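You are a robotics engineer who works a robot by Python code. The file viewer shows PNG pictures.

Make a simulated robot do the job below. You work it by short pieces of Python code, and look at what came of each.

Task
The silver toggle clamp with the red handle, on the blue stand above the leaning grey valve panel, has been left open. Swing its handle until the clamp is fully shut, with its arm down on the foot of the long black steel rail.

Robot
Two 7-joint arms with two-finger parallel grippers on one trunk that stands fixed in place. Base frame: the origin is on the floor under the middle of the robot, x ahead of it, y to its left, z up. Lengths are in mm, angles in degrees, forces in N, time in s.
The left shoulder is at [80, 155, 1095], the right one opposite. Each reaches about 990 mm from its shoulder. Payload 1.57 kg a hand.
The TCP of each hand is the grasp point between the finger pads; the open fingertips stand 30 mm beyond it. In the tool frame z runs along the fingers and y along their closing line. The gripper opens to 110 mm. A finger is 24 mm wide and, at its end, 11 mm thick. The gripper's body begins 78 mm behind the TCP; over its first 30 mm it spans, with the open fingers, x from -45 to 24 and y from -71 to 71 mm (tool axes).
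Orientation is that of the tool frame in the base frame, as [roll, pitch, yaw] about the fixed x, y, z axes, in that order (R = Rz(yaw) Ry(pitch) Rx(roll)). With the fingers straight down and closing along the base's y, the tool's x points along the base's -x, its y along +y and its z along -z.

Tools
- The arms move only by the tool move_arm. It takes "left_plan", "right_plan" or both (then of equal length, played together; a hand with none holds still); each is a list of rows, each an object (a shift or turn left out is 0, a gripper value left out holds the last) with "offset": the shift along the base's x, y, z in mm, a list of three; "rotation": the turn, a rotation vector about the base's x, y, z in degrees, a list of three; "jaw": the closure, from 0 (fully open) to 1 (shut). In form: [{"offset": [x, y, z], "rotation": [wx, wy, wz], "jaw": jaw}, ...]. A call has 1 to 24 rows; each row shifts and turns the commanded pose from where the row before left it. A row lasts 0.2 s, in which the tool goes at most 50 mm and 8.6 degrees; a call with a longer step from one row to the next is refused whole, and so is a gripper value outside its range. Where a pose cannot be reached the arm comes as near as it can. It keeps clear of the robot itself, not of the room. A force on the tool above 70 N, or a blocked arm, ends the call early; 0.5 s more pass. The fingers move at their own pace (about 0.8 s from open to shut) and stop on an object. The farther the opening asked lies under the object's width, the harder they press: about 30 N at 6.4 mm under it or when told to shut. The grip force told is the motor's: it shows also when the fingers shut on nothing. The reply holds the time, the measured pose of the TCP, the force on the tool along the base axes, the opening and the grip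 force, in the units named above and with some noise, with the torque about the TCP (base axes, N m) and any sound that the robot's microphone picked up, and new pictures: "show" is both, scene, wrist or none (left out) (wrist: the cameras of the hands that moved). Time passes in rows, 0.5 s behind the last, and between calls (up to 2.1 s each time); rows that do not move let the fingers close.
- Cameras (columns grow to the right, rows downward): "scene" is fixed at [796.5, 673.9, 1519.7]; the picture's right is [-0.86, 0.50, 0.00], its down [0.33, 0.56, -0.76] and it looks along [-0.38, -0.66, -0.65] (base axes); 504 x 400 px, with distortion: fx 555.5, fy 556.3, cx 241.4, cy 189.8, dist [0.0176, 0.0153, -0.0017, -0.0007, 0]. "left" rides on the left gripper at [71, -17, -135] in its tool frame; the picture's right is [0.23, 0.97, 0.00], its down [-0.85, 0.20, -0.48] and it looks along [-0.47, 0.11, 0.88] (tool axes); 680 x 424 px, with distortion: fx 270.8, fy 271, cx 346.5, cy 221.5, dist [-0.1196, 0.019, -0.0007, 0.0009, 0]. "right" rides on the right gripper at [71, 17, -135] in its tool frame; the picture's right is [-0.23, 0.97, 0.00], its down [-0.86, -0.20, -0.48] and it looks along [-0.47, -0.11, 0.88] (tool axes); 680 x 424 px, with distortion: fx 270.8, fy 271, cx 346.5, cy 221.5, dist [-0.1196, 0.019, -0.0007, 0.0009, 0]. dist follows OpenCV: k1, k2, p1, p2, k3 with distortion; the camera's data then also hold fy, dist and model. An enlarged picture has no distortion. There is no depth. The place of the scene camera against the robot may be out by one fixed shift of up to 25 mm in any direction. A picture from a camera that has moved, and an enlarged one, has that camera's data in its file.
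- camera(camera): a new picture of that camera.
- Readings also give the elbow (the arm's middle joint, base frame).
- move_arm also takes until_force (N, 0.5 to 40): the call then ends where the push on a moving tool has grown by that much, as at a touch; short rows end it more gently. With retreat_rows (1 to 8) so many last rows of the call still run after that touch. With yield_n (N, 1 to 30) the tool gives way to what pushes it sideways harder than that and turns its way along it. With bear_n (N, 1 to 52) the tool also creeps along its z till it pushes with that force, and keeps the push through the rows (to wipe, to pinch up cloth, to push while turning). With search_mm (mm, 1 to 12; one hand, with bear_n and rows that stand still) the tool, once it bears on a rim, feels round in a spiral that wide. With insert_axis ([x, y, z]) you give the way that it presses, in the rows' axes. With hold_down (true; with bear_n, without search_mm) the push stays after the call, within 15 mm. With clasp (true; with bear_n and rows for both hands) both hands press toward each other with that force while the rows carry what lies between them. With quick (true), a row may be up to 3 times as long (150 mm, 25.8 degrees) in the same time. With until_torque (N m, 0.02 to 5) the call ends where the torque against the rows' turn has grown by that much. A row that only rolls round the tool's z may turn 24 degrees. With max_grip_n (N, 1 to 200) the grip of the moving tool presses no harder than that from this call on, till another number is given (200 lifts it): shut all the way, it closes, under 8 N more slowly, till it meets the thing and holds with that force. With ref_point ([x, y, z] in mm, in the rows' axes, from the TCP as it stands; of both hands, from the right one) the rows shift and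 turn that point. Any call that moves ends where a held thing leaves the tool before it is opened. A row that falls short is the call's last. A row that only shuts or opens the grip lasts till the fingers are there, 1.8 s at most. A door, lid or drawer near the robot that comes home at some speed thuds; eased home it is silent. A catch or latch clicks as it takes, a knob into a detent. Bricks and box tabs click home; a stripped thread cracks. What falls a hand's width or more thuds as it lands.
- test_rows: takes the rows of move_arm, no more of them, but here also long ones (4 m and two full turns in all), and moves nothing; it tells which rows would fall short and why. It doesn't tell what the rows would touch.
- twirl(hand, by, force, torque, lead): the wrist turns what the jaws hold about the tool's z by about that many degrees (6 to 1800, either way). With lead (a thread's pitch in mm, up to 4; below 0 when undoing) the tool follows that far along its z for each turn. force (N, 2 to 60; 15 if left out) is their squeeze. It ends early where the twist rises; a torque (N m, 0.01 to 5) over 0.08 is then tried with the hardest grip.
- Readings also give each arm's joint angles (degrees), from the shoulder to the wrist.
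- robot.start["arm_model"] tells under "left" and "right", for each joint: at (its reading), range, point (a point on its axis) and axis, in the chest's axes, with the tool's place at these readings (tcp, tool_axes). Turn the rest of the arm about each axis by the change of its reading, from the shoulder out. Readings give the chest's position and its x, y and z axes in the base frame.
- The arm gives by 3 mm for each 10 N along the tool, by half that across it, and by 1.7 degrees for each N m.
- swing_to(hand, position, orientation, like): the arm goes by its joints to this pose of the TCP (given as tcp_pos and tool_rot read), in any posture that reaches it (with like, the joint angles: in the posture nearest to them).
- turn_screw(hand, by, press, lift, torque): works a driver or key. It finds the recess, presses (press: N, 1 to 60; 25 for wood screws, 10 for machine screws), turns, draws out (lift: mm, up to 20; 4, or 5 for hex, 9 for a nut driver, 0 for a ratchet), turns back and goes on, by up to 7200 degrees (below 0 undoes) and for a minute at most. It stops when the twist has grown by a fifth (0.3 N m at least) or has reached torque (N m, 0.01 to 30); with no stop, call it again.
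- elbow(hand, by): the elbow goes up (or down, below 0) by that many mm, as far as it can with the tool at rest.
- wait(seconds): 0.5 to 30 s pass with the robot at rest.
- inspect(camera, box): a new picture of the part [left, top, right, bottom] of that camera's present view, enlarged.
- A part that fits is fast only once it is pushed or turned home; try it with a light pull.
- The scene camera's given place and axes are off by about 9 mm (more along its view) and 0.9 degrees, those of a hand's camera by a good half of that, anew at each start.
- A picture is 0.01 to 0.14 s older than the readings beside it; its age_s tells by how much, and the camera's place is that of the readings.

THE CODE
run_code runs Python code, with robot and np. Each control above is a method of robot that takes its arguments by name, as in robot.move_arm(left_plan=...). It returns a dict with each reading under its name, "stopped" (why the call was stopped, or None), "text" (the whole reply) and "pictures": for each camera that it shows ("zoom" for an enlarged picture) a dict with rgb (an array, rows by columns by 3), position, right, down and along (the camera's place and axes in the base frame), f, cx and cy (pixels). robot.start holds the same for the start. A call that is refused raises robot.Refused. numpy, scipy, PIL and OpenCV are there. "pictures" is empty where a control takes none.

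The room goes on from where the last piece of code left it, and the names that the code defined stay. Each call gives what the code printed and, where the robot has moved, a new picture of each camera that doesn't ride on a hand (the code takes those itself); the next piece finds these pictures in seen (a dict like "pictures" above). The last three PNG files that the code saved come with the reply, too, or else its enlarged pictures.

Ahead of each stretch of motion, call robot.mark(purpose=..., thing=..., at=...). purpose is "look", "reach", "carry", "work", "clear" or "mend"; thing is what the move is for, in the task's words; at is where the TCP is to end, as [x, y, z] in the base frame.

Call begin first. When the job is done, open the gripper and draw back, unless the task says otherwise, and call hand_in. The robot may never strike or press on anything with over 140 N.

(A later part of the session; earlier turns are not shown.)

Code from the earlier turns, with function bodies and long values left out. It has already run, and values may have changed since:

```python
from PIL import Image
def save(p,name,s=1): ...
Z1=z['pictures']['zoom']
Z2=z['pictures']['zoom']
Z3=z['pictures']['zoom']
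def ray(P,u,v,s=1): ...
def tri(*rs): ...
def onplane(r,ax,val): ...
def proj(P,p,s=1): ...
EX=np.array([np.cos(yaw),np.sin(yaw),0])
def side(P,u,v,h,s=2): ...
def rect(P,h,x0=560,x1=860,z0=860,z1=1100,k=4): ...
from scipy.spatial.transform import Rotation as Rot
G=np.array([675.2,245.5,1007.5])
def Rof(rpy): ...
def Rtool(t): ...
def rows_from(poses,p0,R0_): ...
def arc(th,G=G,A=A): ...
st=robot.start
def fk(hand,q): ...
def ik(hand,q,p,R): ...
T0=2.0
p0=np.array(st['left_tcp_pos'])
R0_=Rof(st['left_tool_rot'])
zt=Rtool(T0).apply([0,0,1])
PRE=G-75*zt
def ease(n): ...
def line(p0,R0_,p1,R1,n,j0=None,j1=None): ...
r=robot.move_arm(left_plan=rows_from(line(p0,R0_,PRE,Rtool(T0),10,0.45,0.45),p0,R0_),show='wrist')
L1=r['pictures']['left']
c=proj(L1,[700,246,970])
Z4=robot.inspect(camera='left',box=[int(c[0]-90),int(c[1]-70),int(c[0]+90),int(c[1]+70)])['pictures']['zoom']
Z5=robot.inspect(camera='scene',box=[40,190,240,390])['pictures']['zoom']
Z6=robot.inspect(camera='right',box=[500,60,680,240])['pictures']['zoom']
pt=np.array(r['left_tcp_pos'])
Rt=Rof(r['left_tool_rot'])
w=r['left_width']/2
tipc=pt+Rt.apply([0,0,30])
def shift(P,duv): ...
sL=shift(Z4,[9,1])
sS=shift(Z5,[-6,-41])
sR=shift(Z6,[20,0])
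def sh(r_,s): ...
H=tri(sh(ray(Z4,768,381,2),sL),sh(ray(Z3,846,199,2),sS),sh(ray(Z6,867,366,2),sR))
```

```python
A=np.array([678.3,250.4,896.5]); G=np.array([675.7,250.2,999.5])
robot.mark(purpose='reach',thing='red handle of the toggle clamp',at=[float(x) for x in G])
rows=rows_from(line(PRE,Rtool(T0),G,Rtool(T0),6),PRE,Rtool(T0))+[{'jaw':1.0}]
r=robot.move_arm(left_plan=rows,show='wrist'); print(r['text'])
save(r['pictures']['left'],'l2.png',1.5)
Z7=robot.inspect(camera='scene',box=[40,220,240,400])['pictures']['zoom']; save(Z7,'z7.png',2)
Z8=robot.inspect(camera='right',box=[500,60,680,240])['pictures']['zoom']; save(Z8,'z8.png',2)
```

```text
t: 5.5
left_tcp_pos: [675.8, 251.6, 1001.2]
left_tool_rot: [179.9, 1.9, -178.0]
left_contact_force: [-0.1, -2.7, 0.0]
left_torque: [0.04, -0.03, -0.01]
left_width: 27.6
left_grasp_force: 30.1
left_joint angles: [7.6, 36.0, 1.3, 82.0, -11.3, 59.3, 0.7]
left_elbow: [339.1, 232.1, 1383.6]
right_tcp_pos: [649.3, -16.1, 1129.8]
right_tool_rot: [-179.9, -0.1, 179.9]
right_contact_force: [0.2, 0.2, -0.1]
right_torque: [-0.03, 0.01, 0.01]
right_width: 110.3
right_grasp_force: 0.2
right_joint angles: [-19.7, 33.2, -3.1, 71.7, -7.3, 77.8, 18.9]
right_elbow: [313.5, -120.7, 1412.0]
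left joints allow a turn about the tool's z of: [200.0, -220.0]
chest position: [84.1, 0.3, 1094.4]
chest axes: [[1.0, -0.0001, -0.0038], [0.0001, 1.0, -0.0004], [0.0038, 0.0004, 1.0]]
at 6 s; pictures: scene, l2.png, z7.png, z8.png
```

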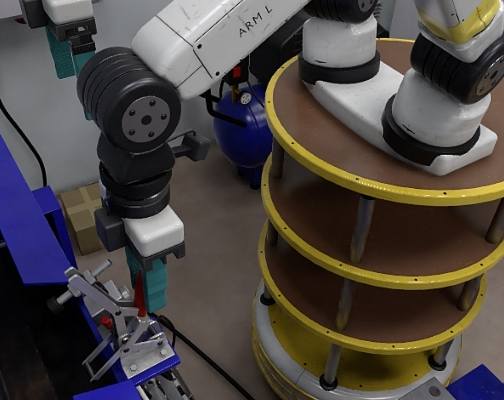

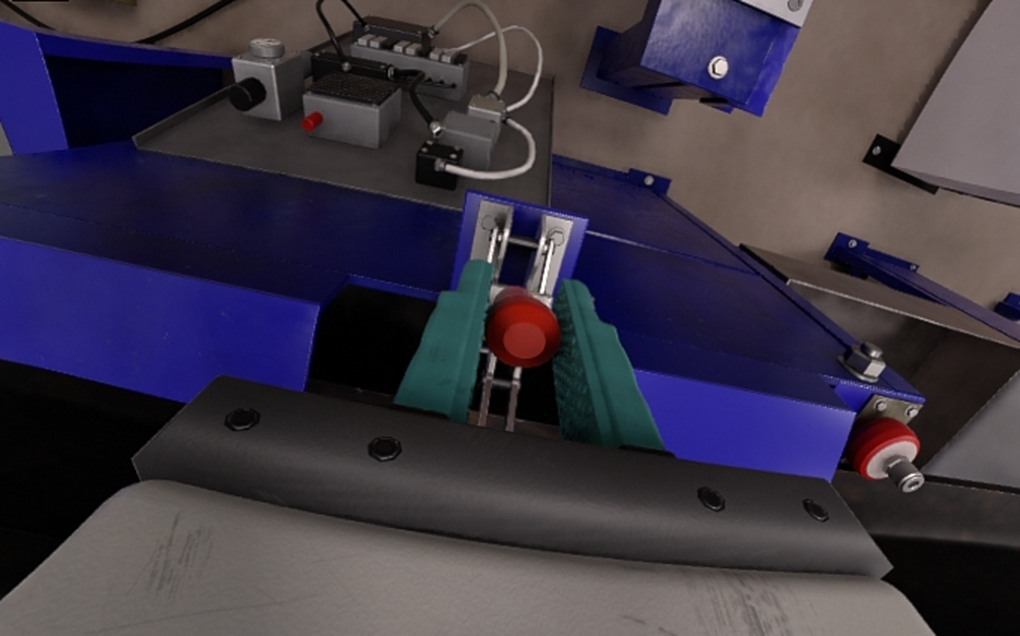

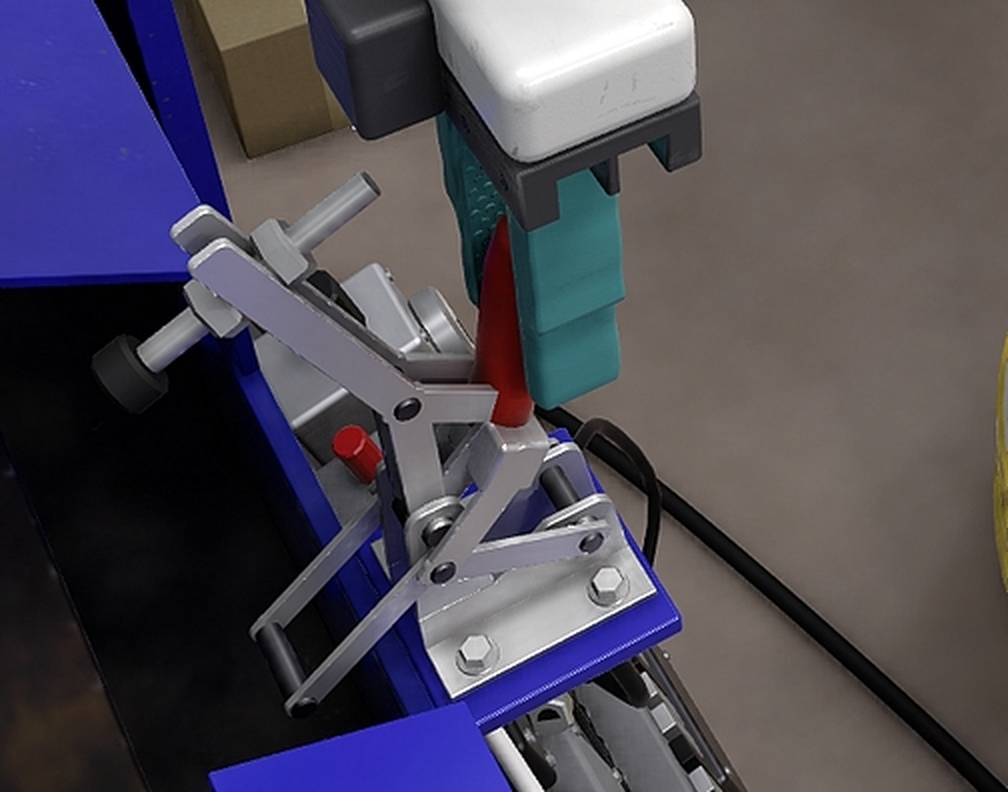

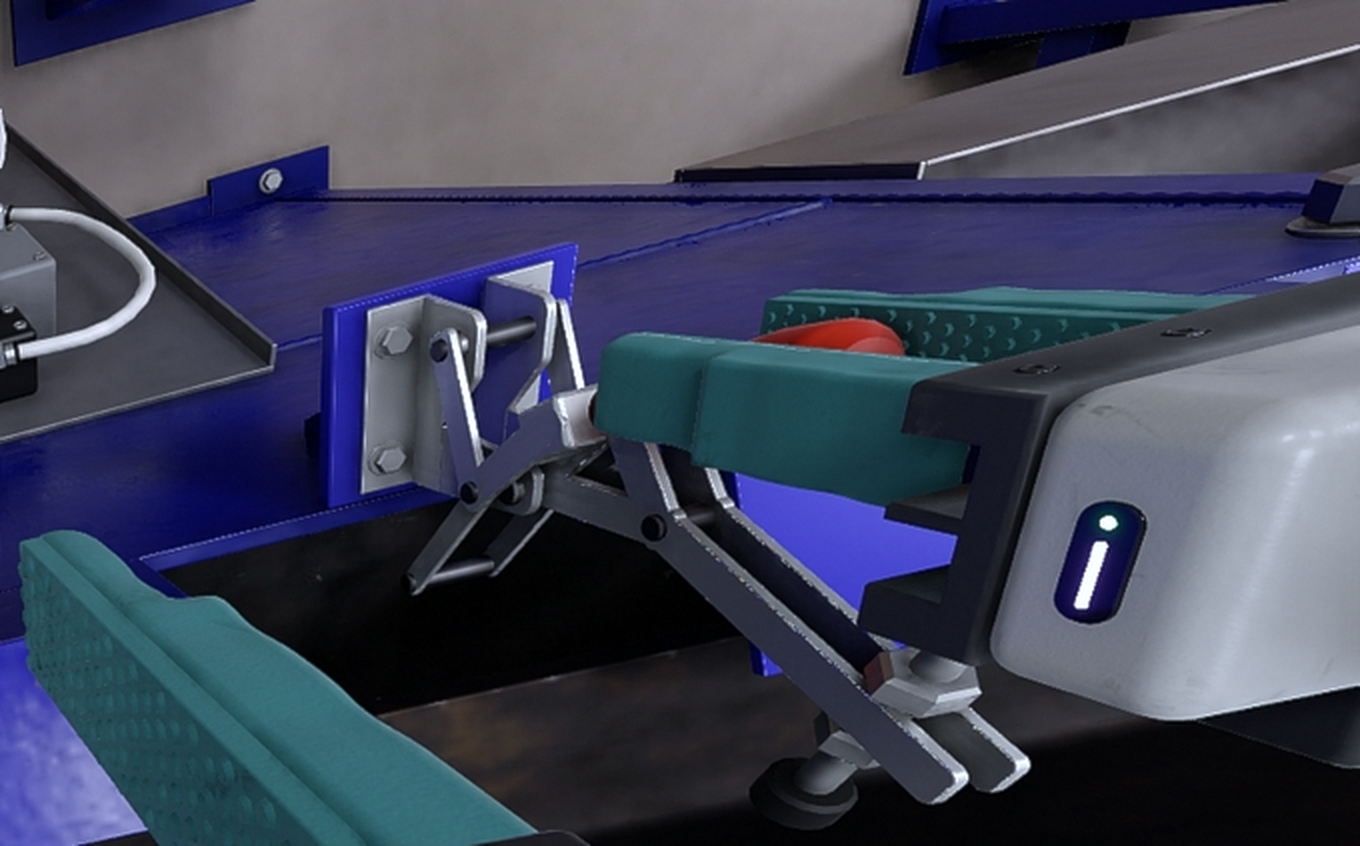

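```python
A=np.array([678.3,250.4,895.0])  # in commanded coordinates
def swing(t0,t1,n): 
    return rows_from([(arc(t,G,A),Rtool(T0+t)) for t in np.linspace(t0,t1,n+1)[1:]],arc(t0,G,A),Rtool(T0+t0))
def brief(r):
    print('\n'.join(l for l in r['text'].split('\n') if not l.startswith(('right_','chest'))))
def look(tag):
    a=robot.inspect(camera='scene',box=[20,230,240,400])['pictures']['zoom']; save(a,tag+'s.png',2)
    b=robot.inspect(camera='right',box=[480,40,680,250])['pictures']['zoom']; save(b,tag+'r.png',2)
    return a,b
robot.mark(purpose='work',thing='red handle of the toggle clamp',at=[float(x) for x in arc(55,G,A)])
r=robot.move_arm(left_plan=swing(0,35,14),until_force=18,show='wrist'); brief(r); print(arc(35,G,A))
save(r['pictures']['left'],'l3.png',1.5); Za,Zb=look('a')
```

```text
t: 8.7
left_tcp_pos: [615.4, 249.7, 982.2]
left_tool_rot: [179.9, 37.3, -178.0]
left_contact_force: [0.6, 3.2, 2.2]
left_torque: [0.22, -0.04, 0.16]
left_width: 27.6
left_grasp_force: 30.6
left_joint angles: [0.9, 19.0, -11.3, 126.6, -18.5, -4.3, 7.5]
left_elbow: [242.4, 221.1, 1444.6]
left joints allow a turn about the tool's z of: [250.0, -270.0]
[616.3 248.  979.1]
at 9 s; pictures: scene, l3.png, as.png, ar.png
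```

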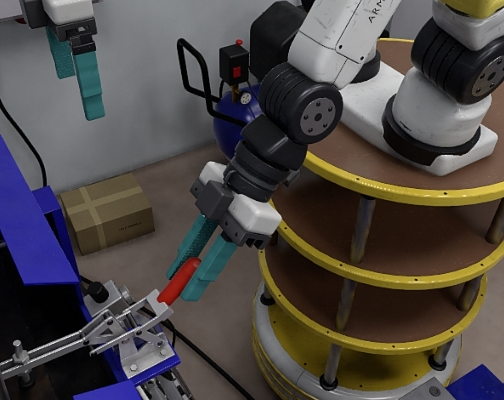

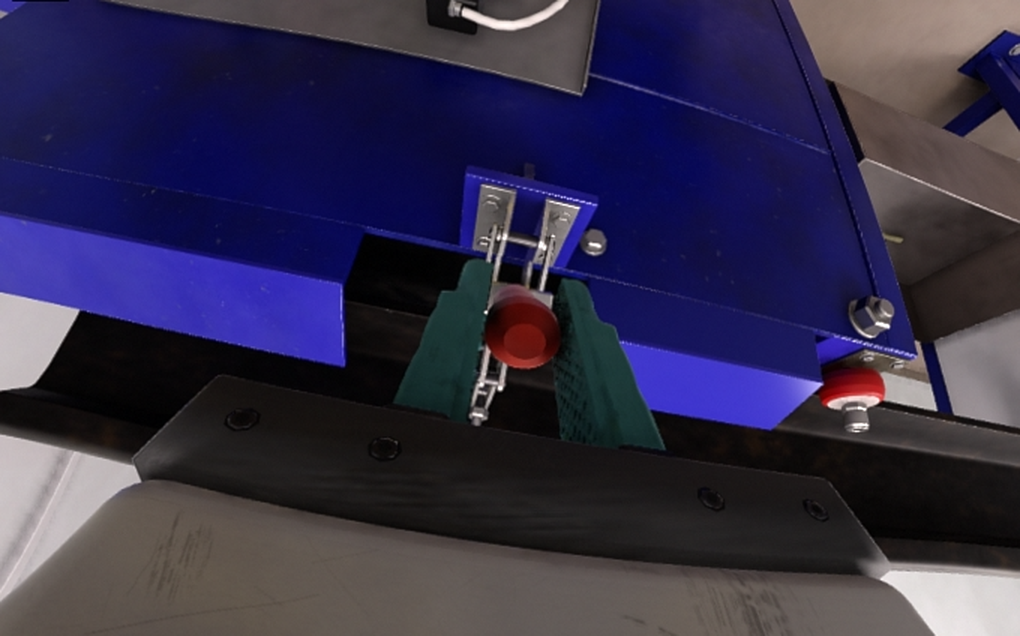

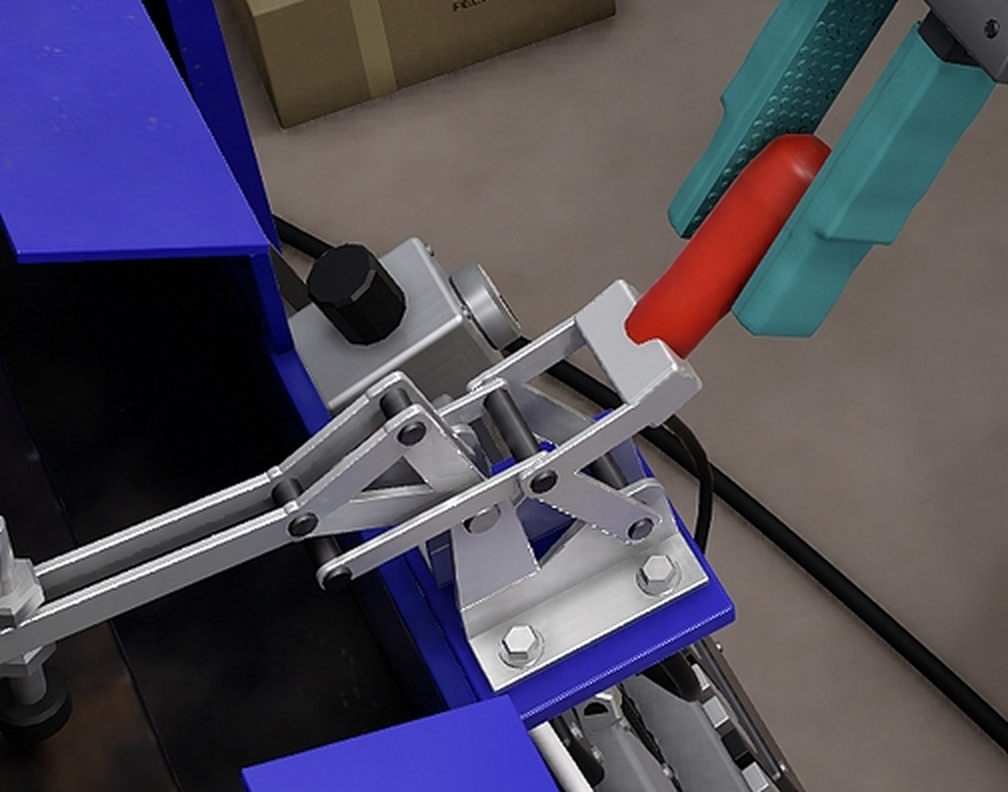

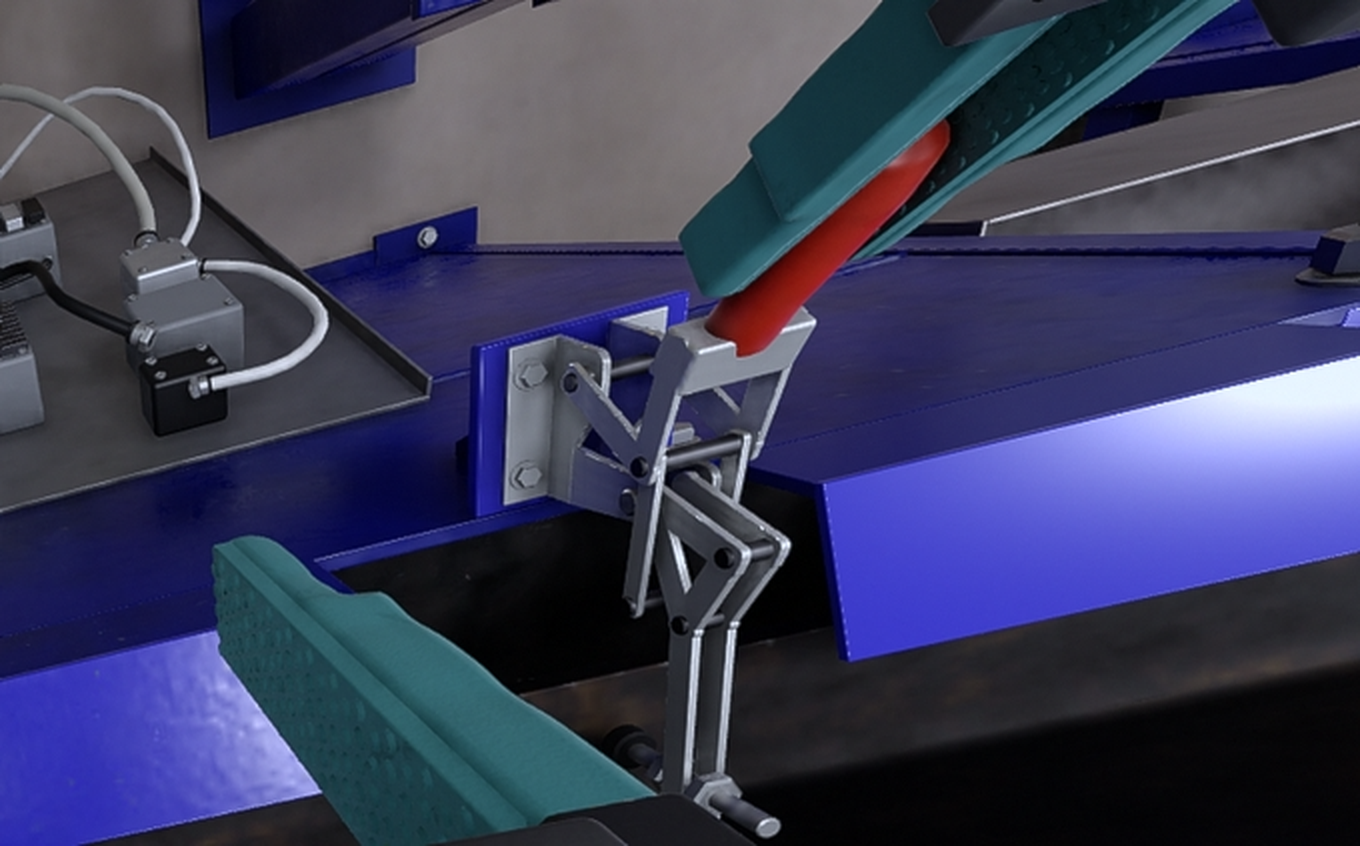

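```python
def ang(p,c): d=p-c; return round(float(np.degrees(np.arctan2(d[2],d@EX))),1), round(float(np.hypot(d[2],d@EX)),1)
a_=side(Za,641,530,18);b_=side(Za,543,482,18);c_=side(Za,337,579,15);d_=side(Za,482,520,14);e_=side(Za,303,523,9);f_=side(Za,412,433,9)
print(a_,b_,c_,d_,e_,f_)
print('B',ang(b_,a_),'C',ang(c_,a_),'F',ang(f_,a_),'E about D',ang(e_,np.array([718.8,261.3,939.4])))
a0=side(Z2,753,403,18);print('B0',ang(side(Z2,472,458,18),a0),'C0',ang(side(Z2,210,713,15),a0))
print(robot.test_rows(left_plan=swing(35,65,12))['text'])
```

```text
[677.4 263.8 906.6] [701.8 264.7 947.9] [758.4 263.8 945.4] [718.8 261.3 939. ] [761.8 257.9 965.2] [730.1 256.7 979.5]
B (59.4, 47.9) C (25.6, 89.8) F (54.3, 89.8) E about D (31.0, 50.0)
B0 (25.3, 48.2) C0 (-7.9, 89.7)
every row is in reach
at 9 s; pictures: scene
```

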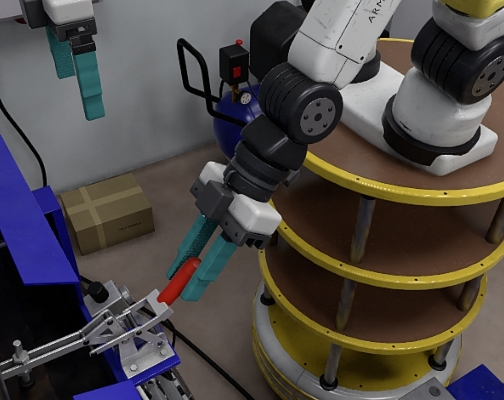

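```python
robot.mark(purpose='work',thing='red handle of the toggle clamp',at=[float(x) for x in arc(63,G,A)])
r=robot.move_arm(left_plan=swing(35,63,13),until_force=38,show='wrist'); brief(r); print(arc(63,G,A))
save(r['pictures']['left'],'l4.png',1.5); Za,Zb=look('b')
```

```text
t: 11.7
left_tcp_pos: [589.7, 248.1, 952.3]
left_tool_rot: [179.4, 66.6, -178.5]
left_contact_force: [11.2, 3.8, 28.3]
left_torque: [0.02, -0.15, -0.03]
left_width: 27.3
left_grasp_force: 30.2
left_joint angles: [1.1, 32.9, -18.3, 144.9, -14.8, -66.2, 1.0]
left_elbow: [322.6, 219.7, 1399.2]
left joints allow a turn about the tool's z of: [270.0, -300.0]
[584.1 246.8 940.1]
at 12 s; pictures: scene, l4.png, bs.png, br.png
```

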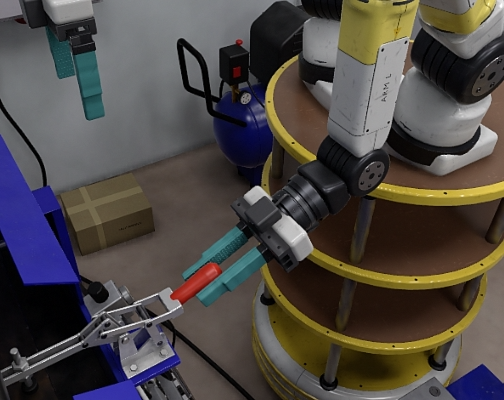

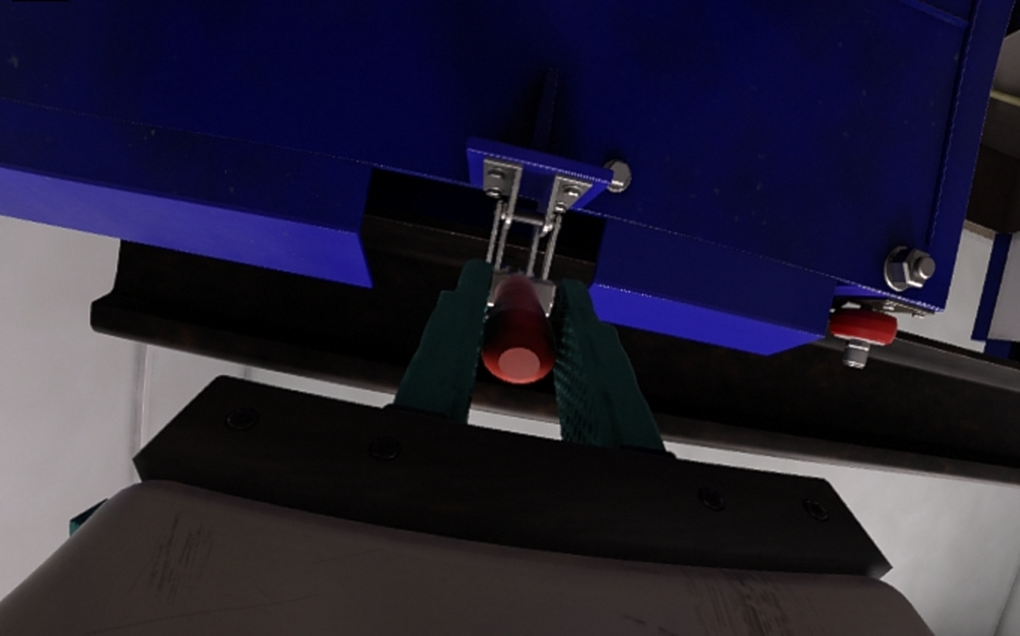

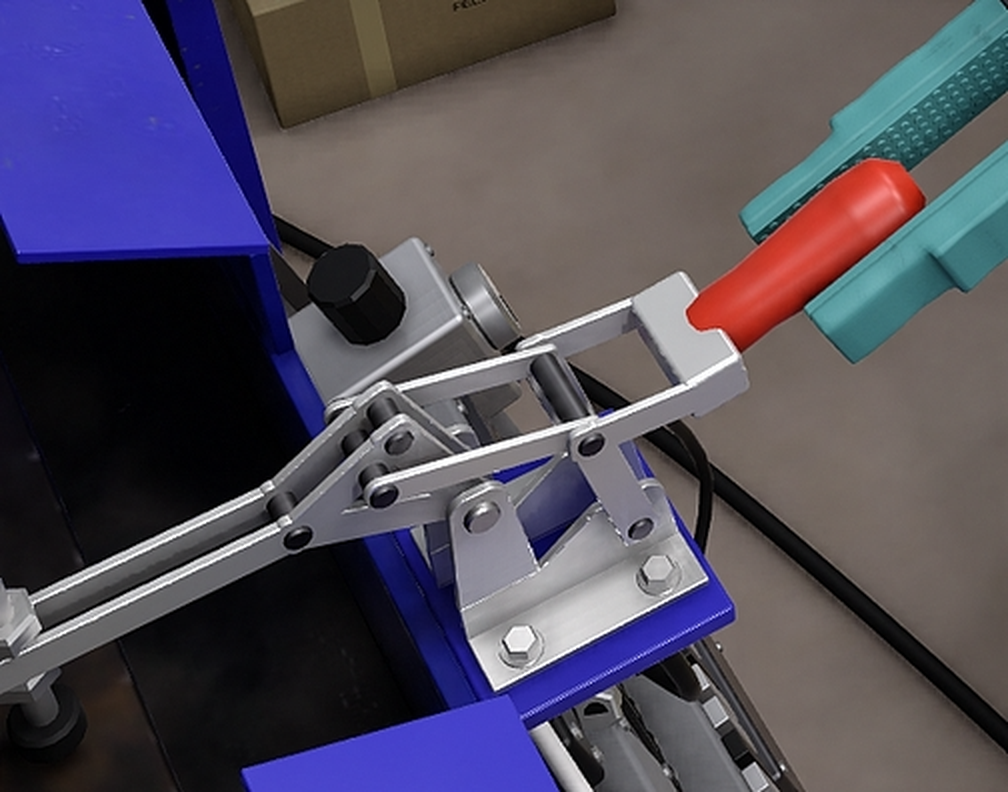

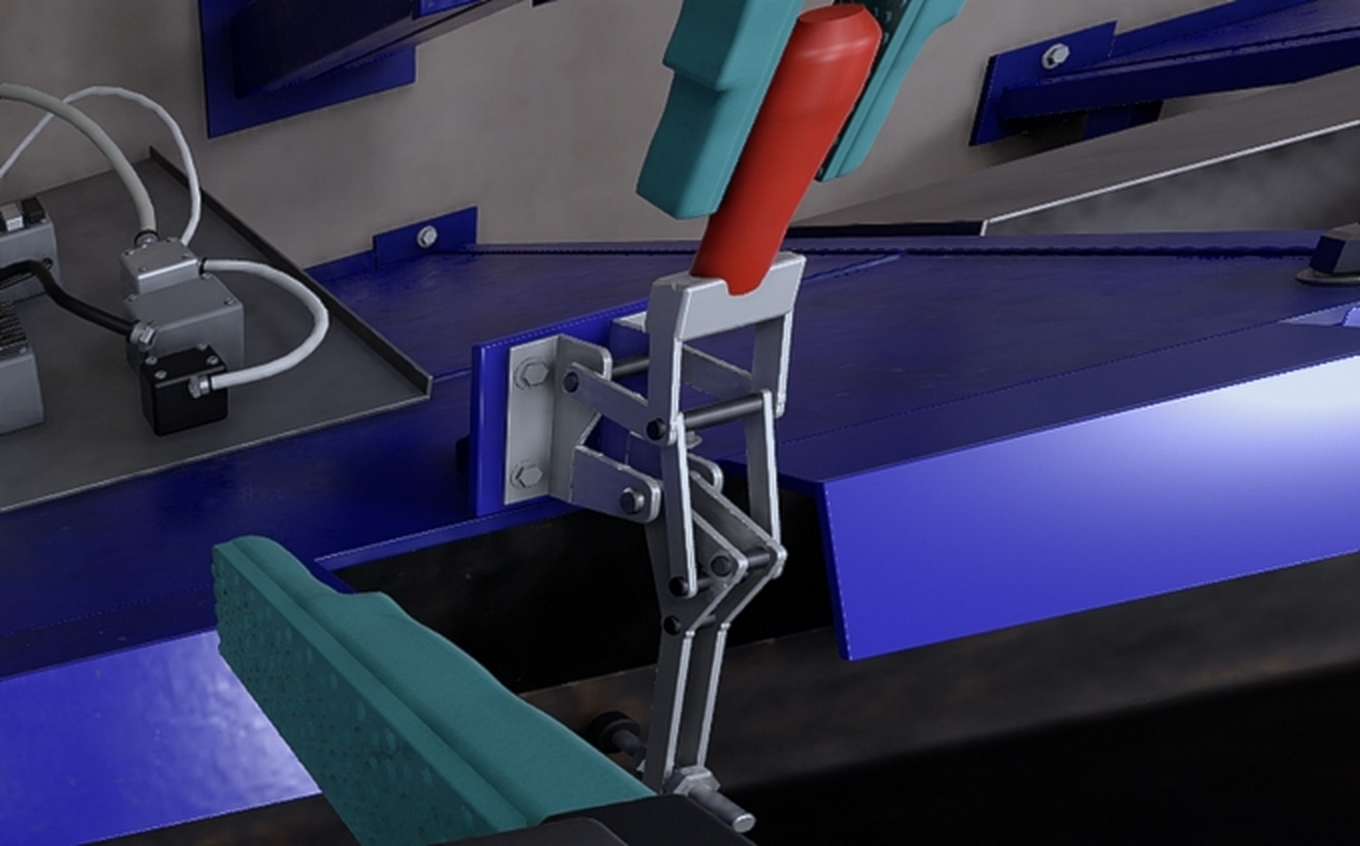

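```python
a_=side(Za,641,530,18);b_=side(Za,591,444,18);c_=side(Za,383,495,15);e_=side(Za,297,537,9);f_=side(Za,399,442,9)
print('B',ang(b_,a_),'C',ang(c_,a_),'F',ang(f_,a_),'E about D',ang(e_,np.array([718.8,261.3,939.4])))
L4=r['pictures']['left']; pt=np.array(r['left_tcp_pos']);Rt=Rof(r['left_tool_rot'])
def intool(P,uv,z,s=1.5):
    o,d=ray(P,*uv,s); o=Rt.inv().apply(o-pt); d=Rt.inv().apply(d); return o+d*(z-o[2])/d[2]
print(intool(L4,(519,363),-15),intool(L4,(523,341),-15))
print(ang(pt,np.array([678.3,250.4,896.5])))
Z9=robot.inspect(camera='left',box=[270,150,430,290])['pictures']['zoom']; save(Z9,'z9.png',2)
Z10=robot.inspect(camera='scene',box=[0,320,100,400])['pictures']['zoom']
Image.fromarray((255*(Z10['rgb']/255)**0.5).astype(np.uint8)).resize((1008,792),Image.LANCZOS).save('z10.png')
```

```text
B (78.3, 48.1) C (44.2, 89.8) F (52.0, 91.1) E about D (25.5, 50.1)
[ -6.5   0.6 -15. ] [  2.5  -0.1 -15. ]
(147.8, 104.7)
at 12 s; pictures: z9.png, z10.png
```

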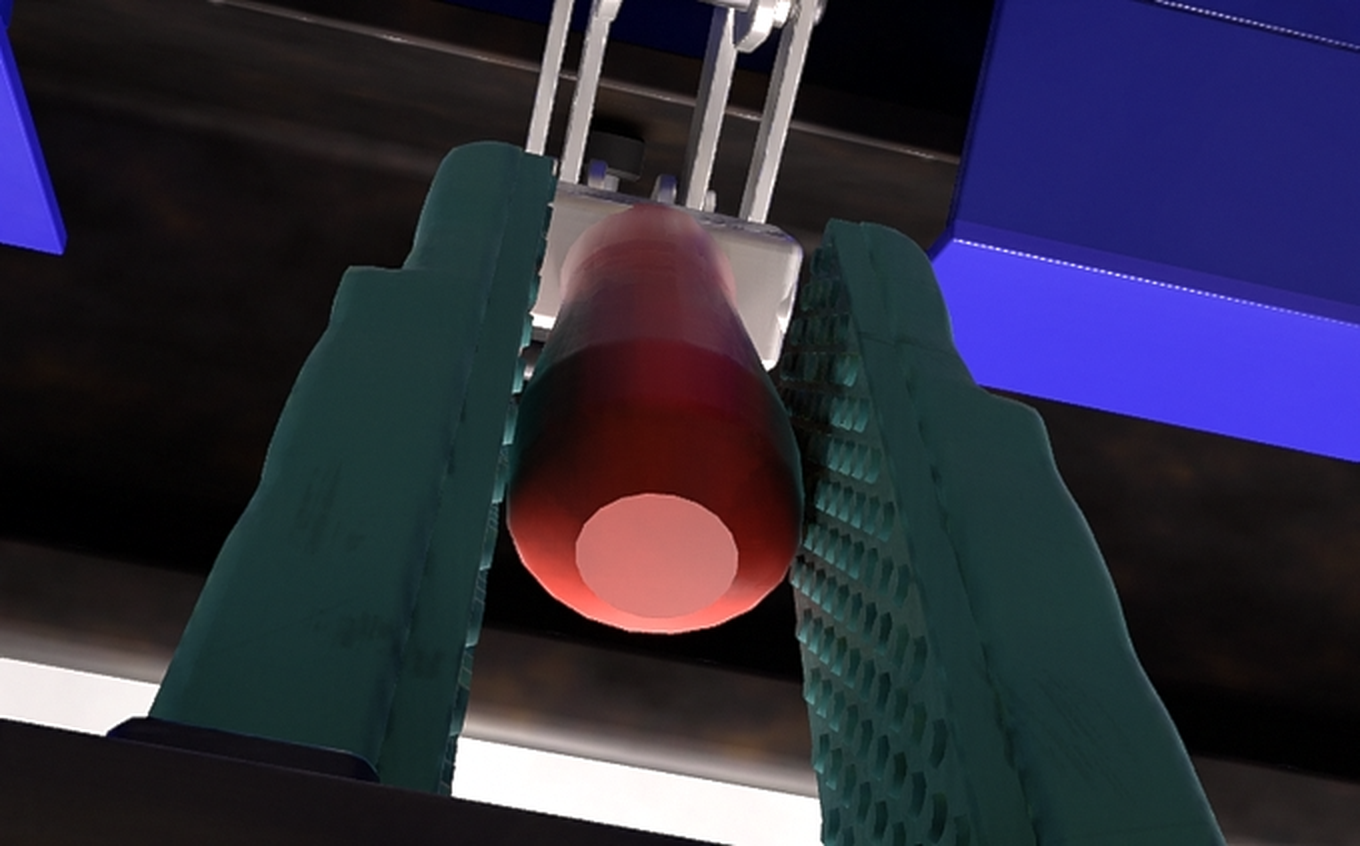

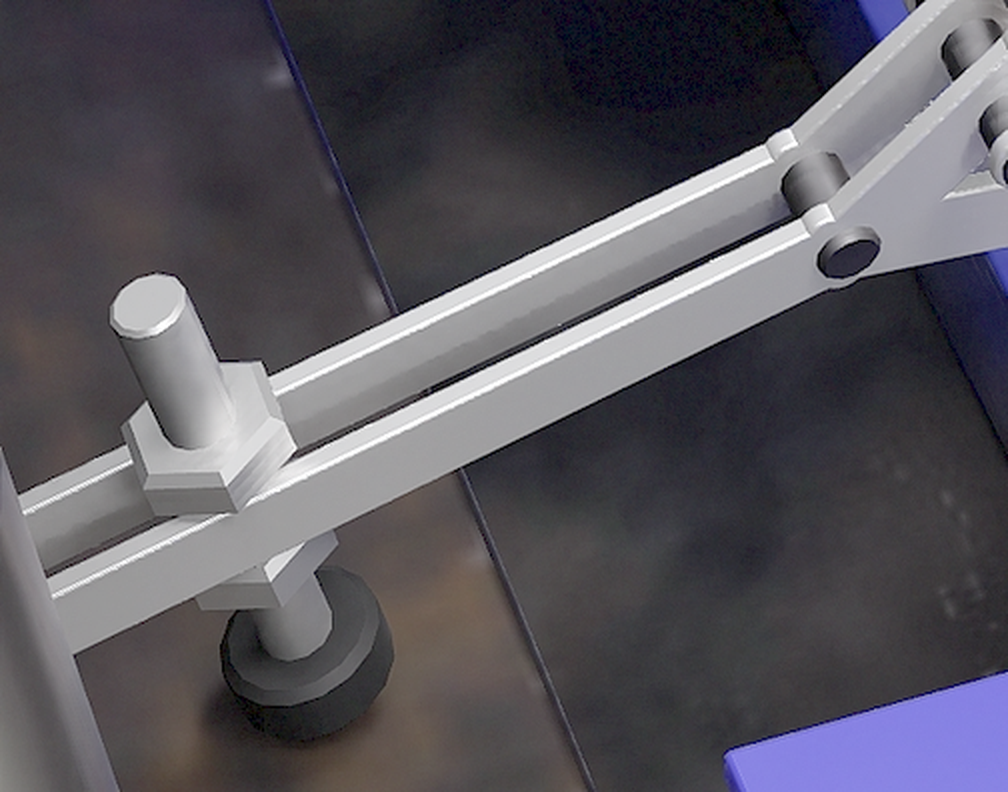

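```python
TP=3.0
HOV=np.array([599.,247.6,1032.])
robot.mark(purpose='reach',thing='red handle of the toggle clamp',at=[float(x) for x in HOV])
rows=swing(63,57,2)+[{'jaw':0.58}]
rr=rows_from(line(arc(57,G,A),Rtool(T0+57),HOV,Rtool(TP),11),arc(57,G,A),Rtool(T0+57))
rr[-2]['jaw']=1.0
rows+=rr
print(robot.test_rows(left_plan=rows)['text'])
r=robot.move_arm(left_plan=rows,show='wrist'); brief(r)
L5=r['pictures']['left'];save(L5,'l5.png',1.5); Za,Zb=look('c')
```

```text
every row is in reach
t: 15.3
left_tcp_pos: [598.2, 247.0, 1033.0]
left_tool_rot: [-179.9, 3.1, -178.0]
left_contact_force: [0.2, 0.7, 0.2]
left_torque: [0.02, -0.02, 0.0]
left_width: 0.0
left_grasp_force: 22.5
left_joint angles: [10.3, 23.1, 4.2, 98.8, -12.8, 54.5, 2.4]
left_elbow: [264.4, 242.0, 1429.7]
left joints allow a turn about the tool's z of: [210.0, -230.0]
at 15 s; pictures: scene, l5.png, cs.png, cr.png
```

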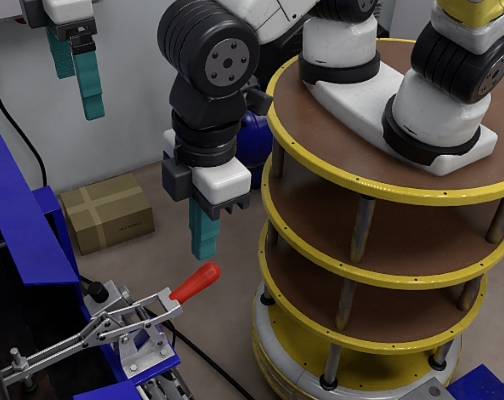

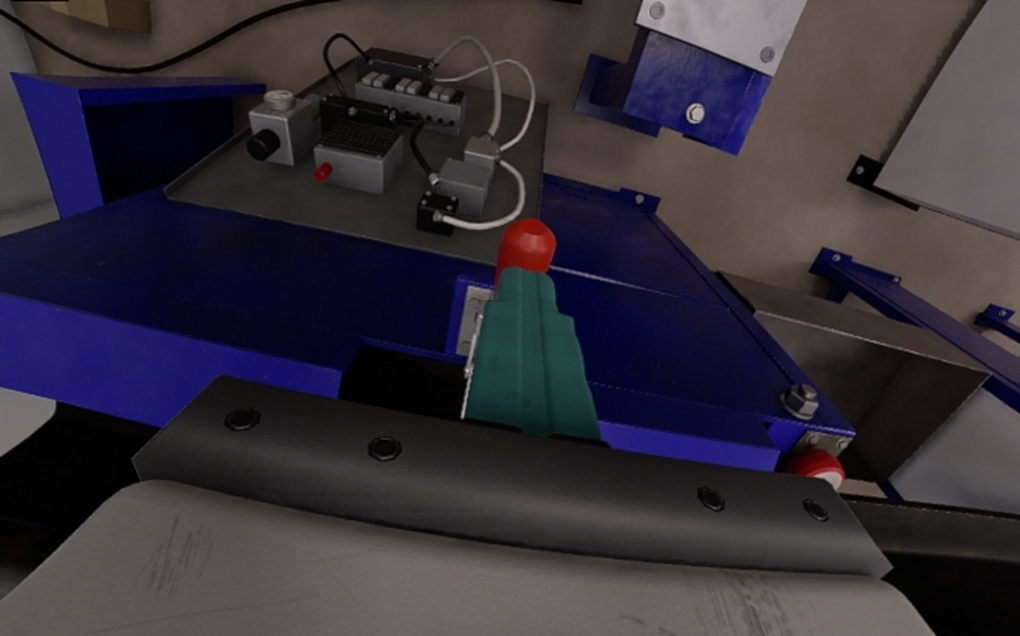

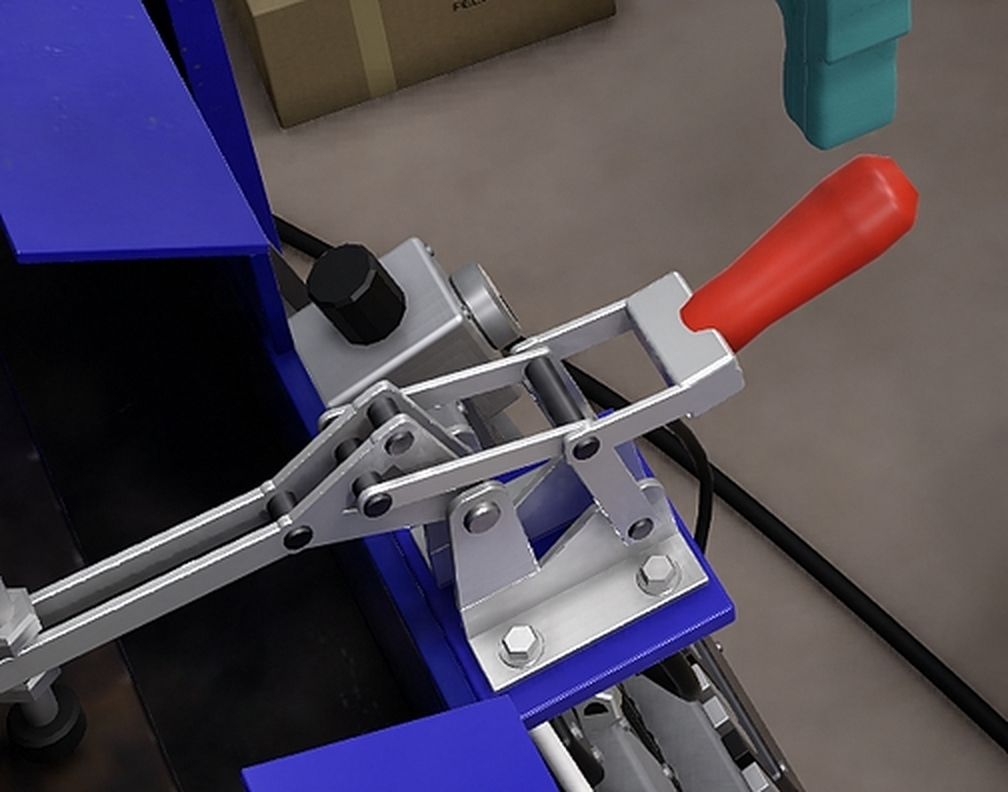

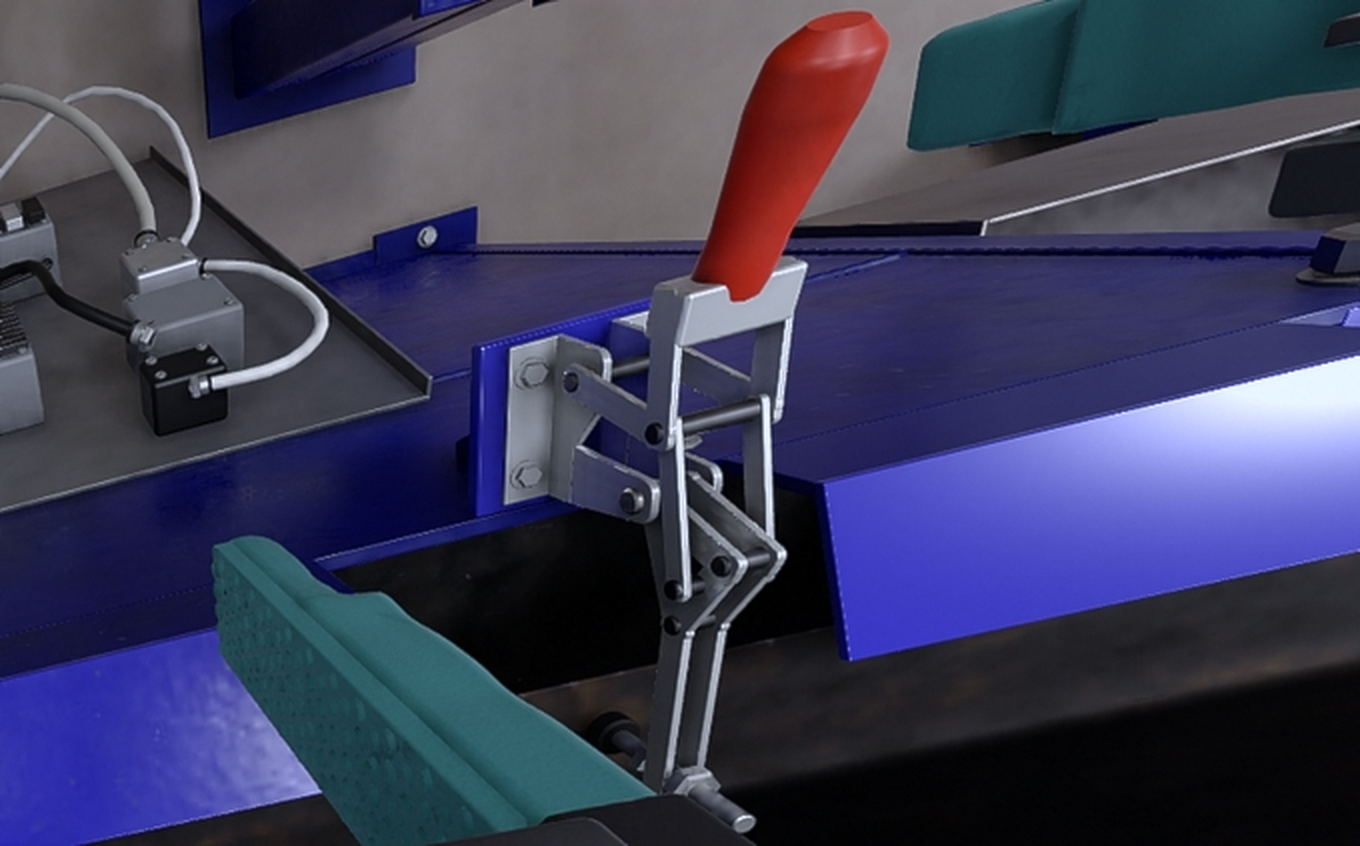

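```python
C0=np.array([596.,248.2,1007.]); C1=C0-13*EX+np.array([0,0,-24.])
robot.mark(purpose='work',thing='red handle of the toggle clamp',at=[float(x) for x in C1])
Rp=Rtool(TP)
poses=[(HOV+(C0-HOV)*s,Rp) for s in (0.35,0.75,1)]+[(C0+(C1-C0)*s,Rp) for s in np.linspace(0,1,9)[1:]]
r=robot.move_arm(left_plan=rows_from(poses,HOV,Rp),show='wrist'); brief(r); print(C1)
save(r['pictures']['left'],'l6.png',1.5); Za,Zb=look('d')
```

```text
t: 18.0
left_tcp_pos: [583.4, 247.6, 991.0]
left_tool_rot: [-180.0, 3.4, -178.1]
left_contact_force: [-2.9, -0.4, 15.3]
left_torque: [0.02, 0.15, 0.01]
left_width: 0.0
left_grasp_force: 22.6
left_joint angles: [10.6, 24.3, 3.3, 104.9, -13.9, 46.8, 3.3]
left_elbow: [271.9, 244.3, 1427.3]
left joints allow a turn about the tool's z of: [210.0, -230.0]
[583.  247.7 983. ]
at 18 s; pictures: scene, l6.png, ds.png, dr.png
```

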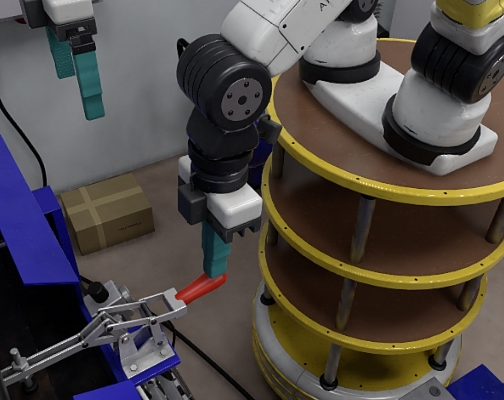

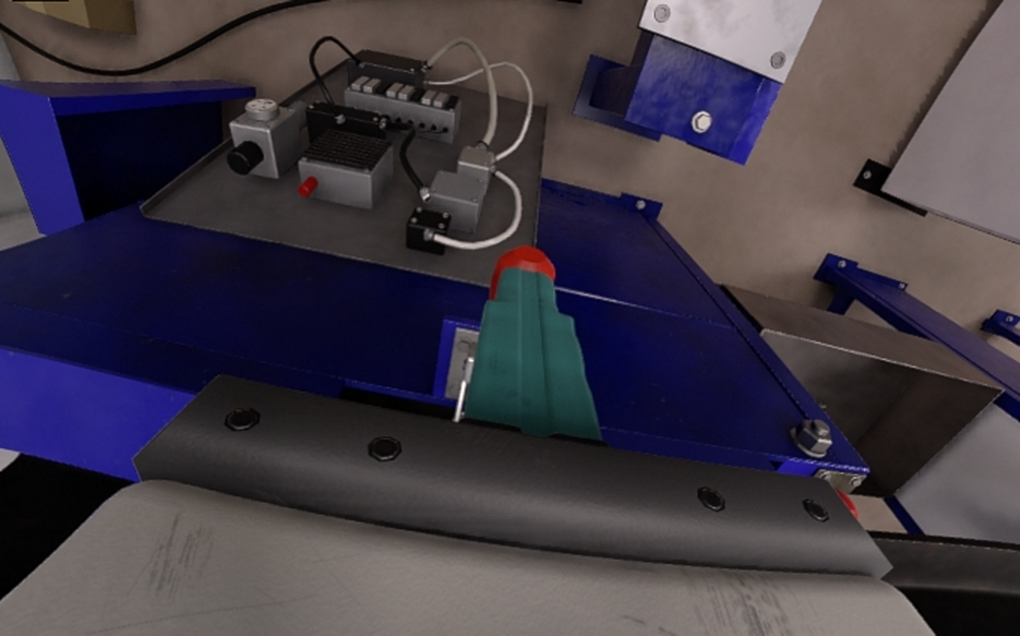

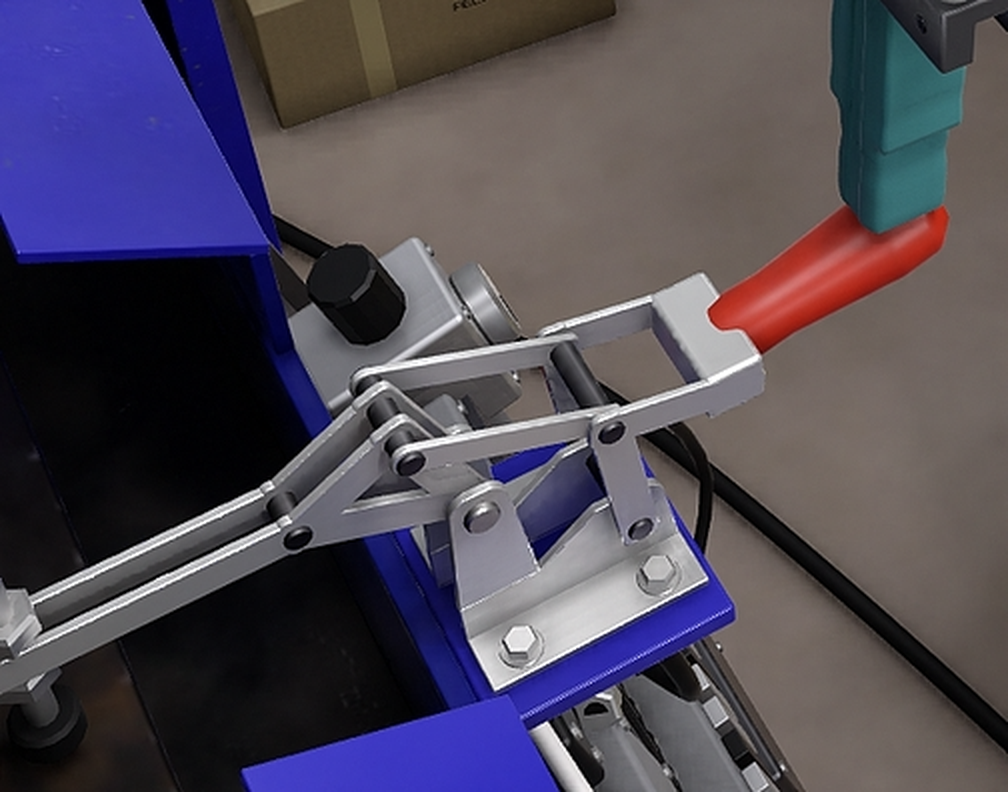

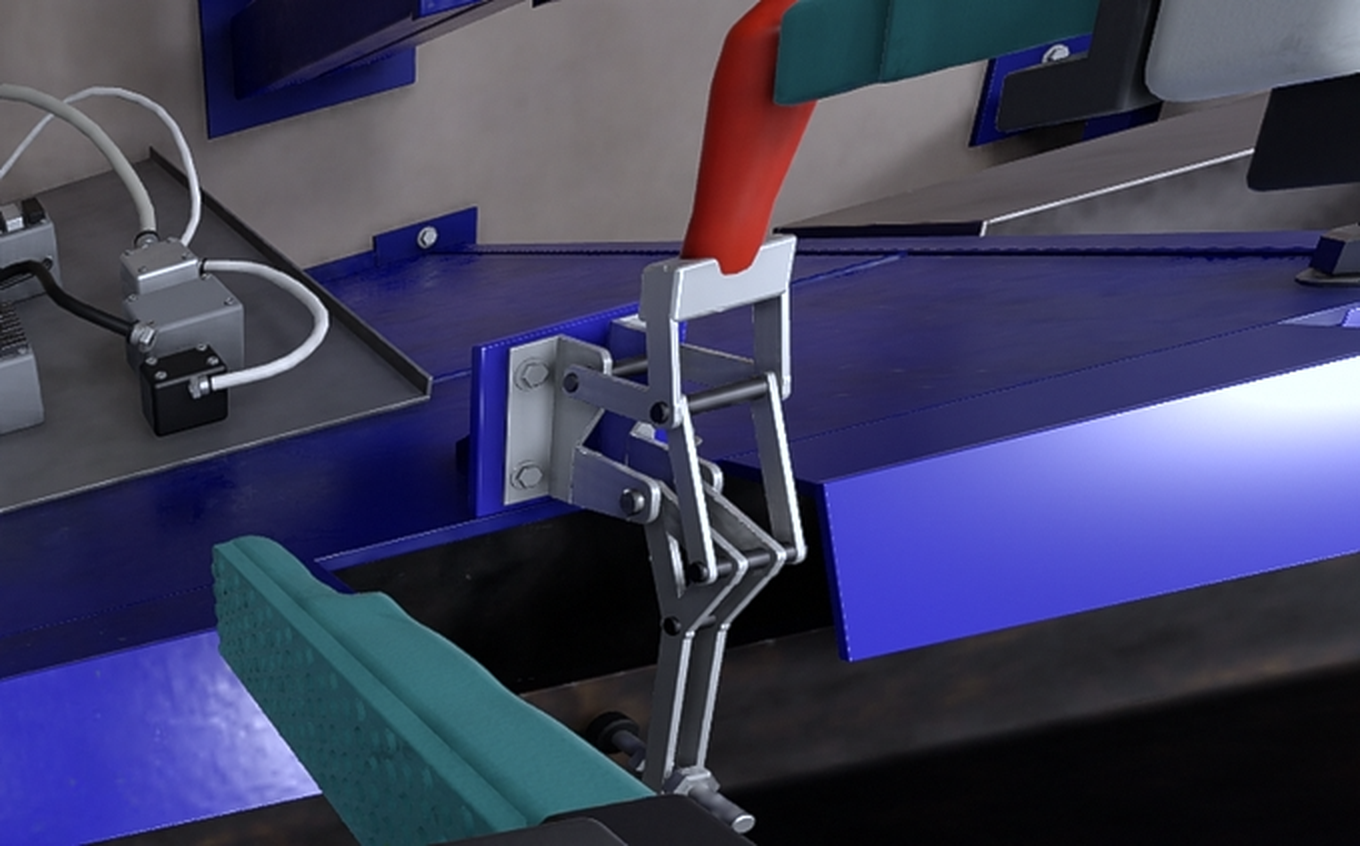

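```python
a_=side(Za,641,530,18);b_=side(Za,611,433,18);c_=side(Za,410,464,15)
print('B',ang(b_,a_),'C',ang(c_,a_))
Z11=robot.inspect(camera='scene',box=[90,295,180,365])['pictures']['zoom']; save(Z11,'z11.png',2)
Z12=robot.inspect(camera='right',box=[500,90,613,190])['pictures']['zoom']; save(Z12,'z12.png',2)
```

```text
B (85.4, 47.7) C (51.1, 89.2)
at 18 s; pictures: z11.png, z12.png
```

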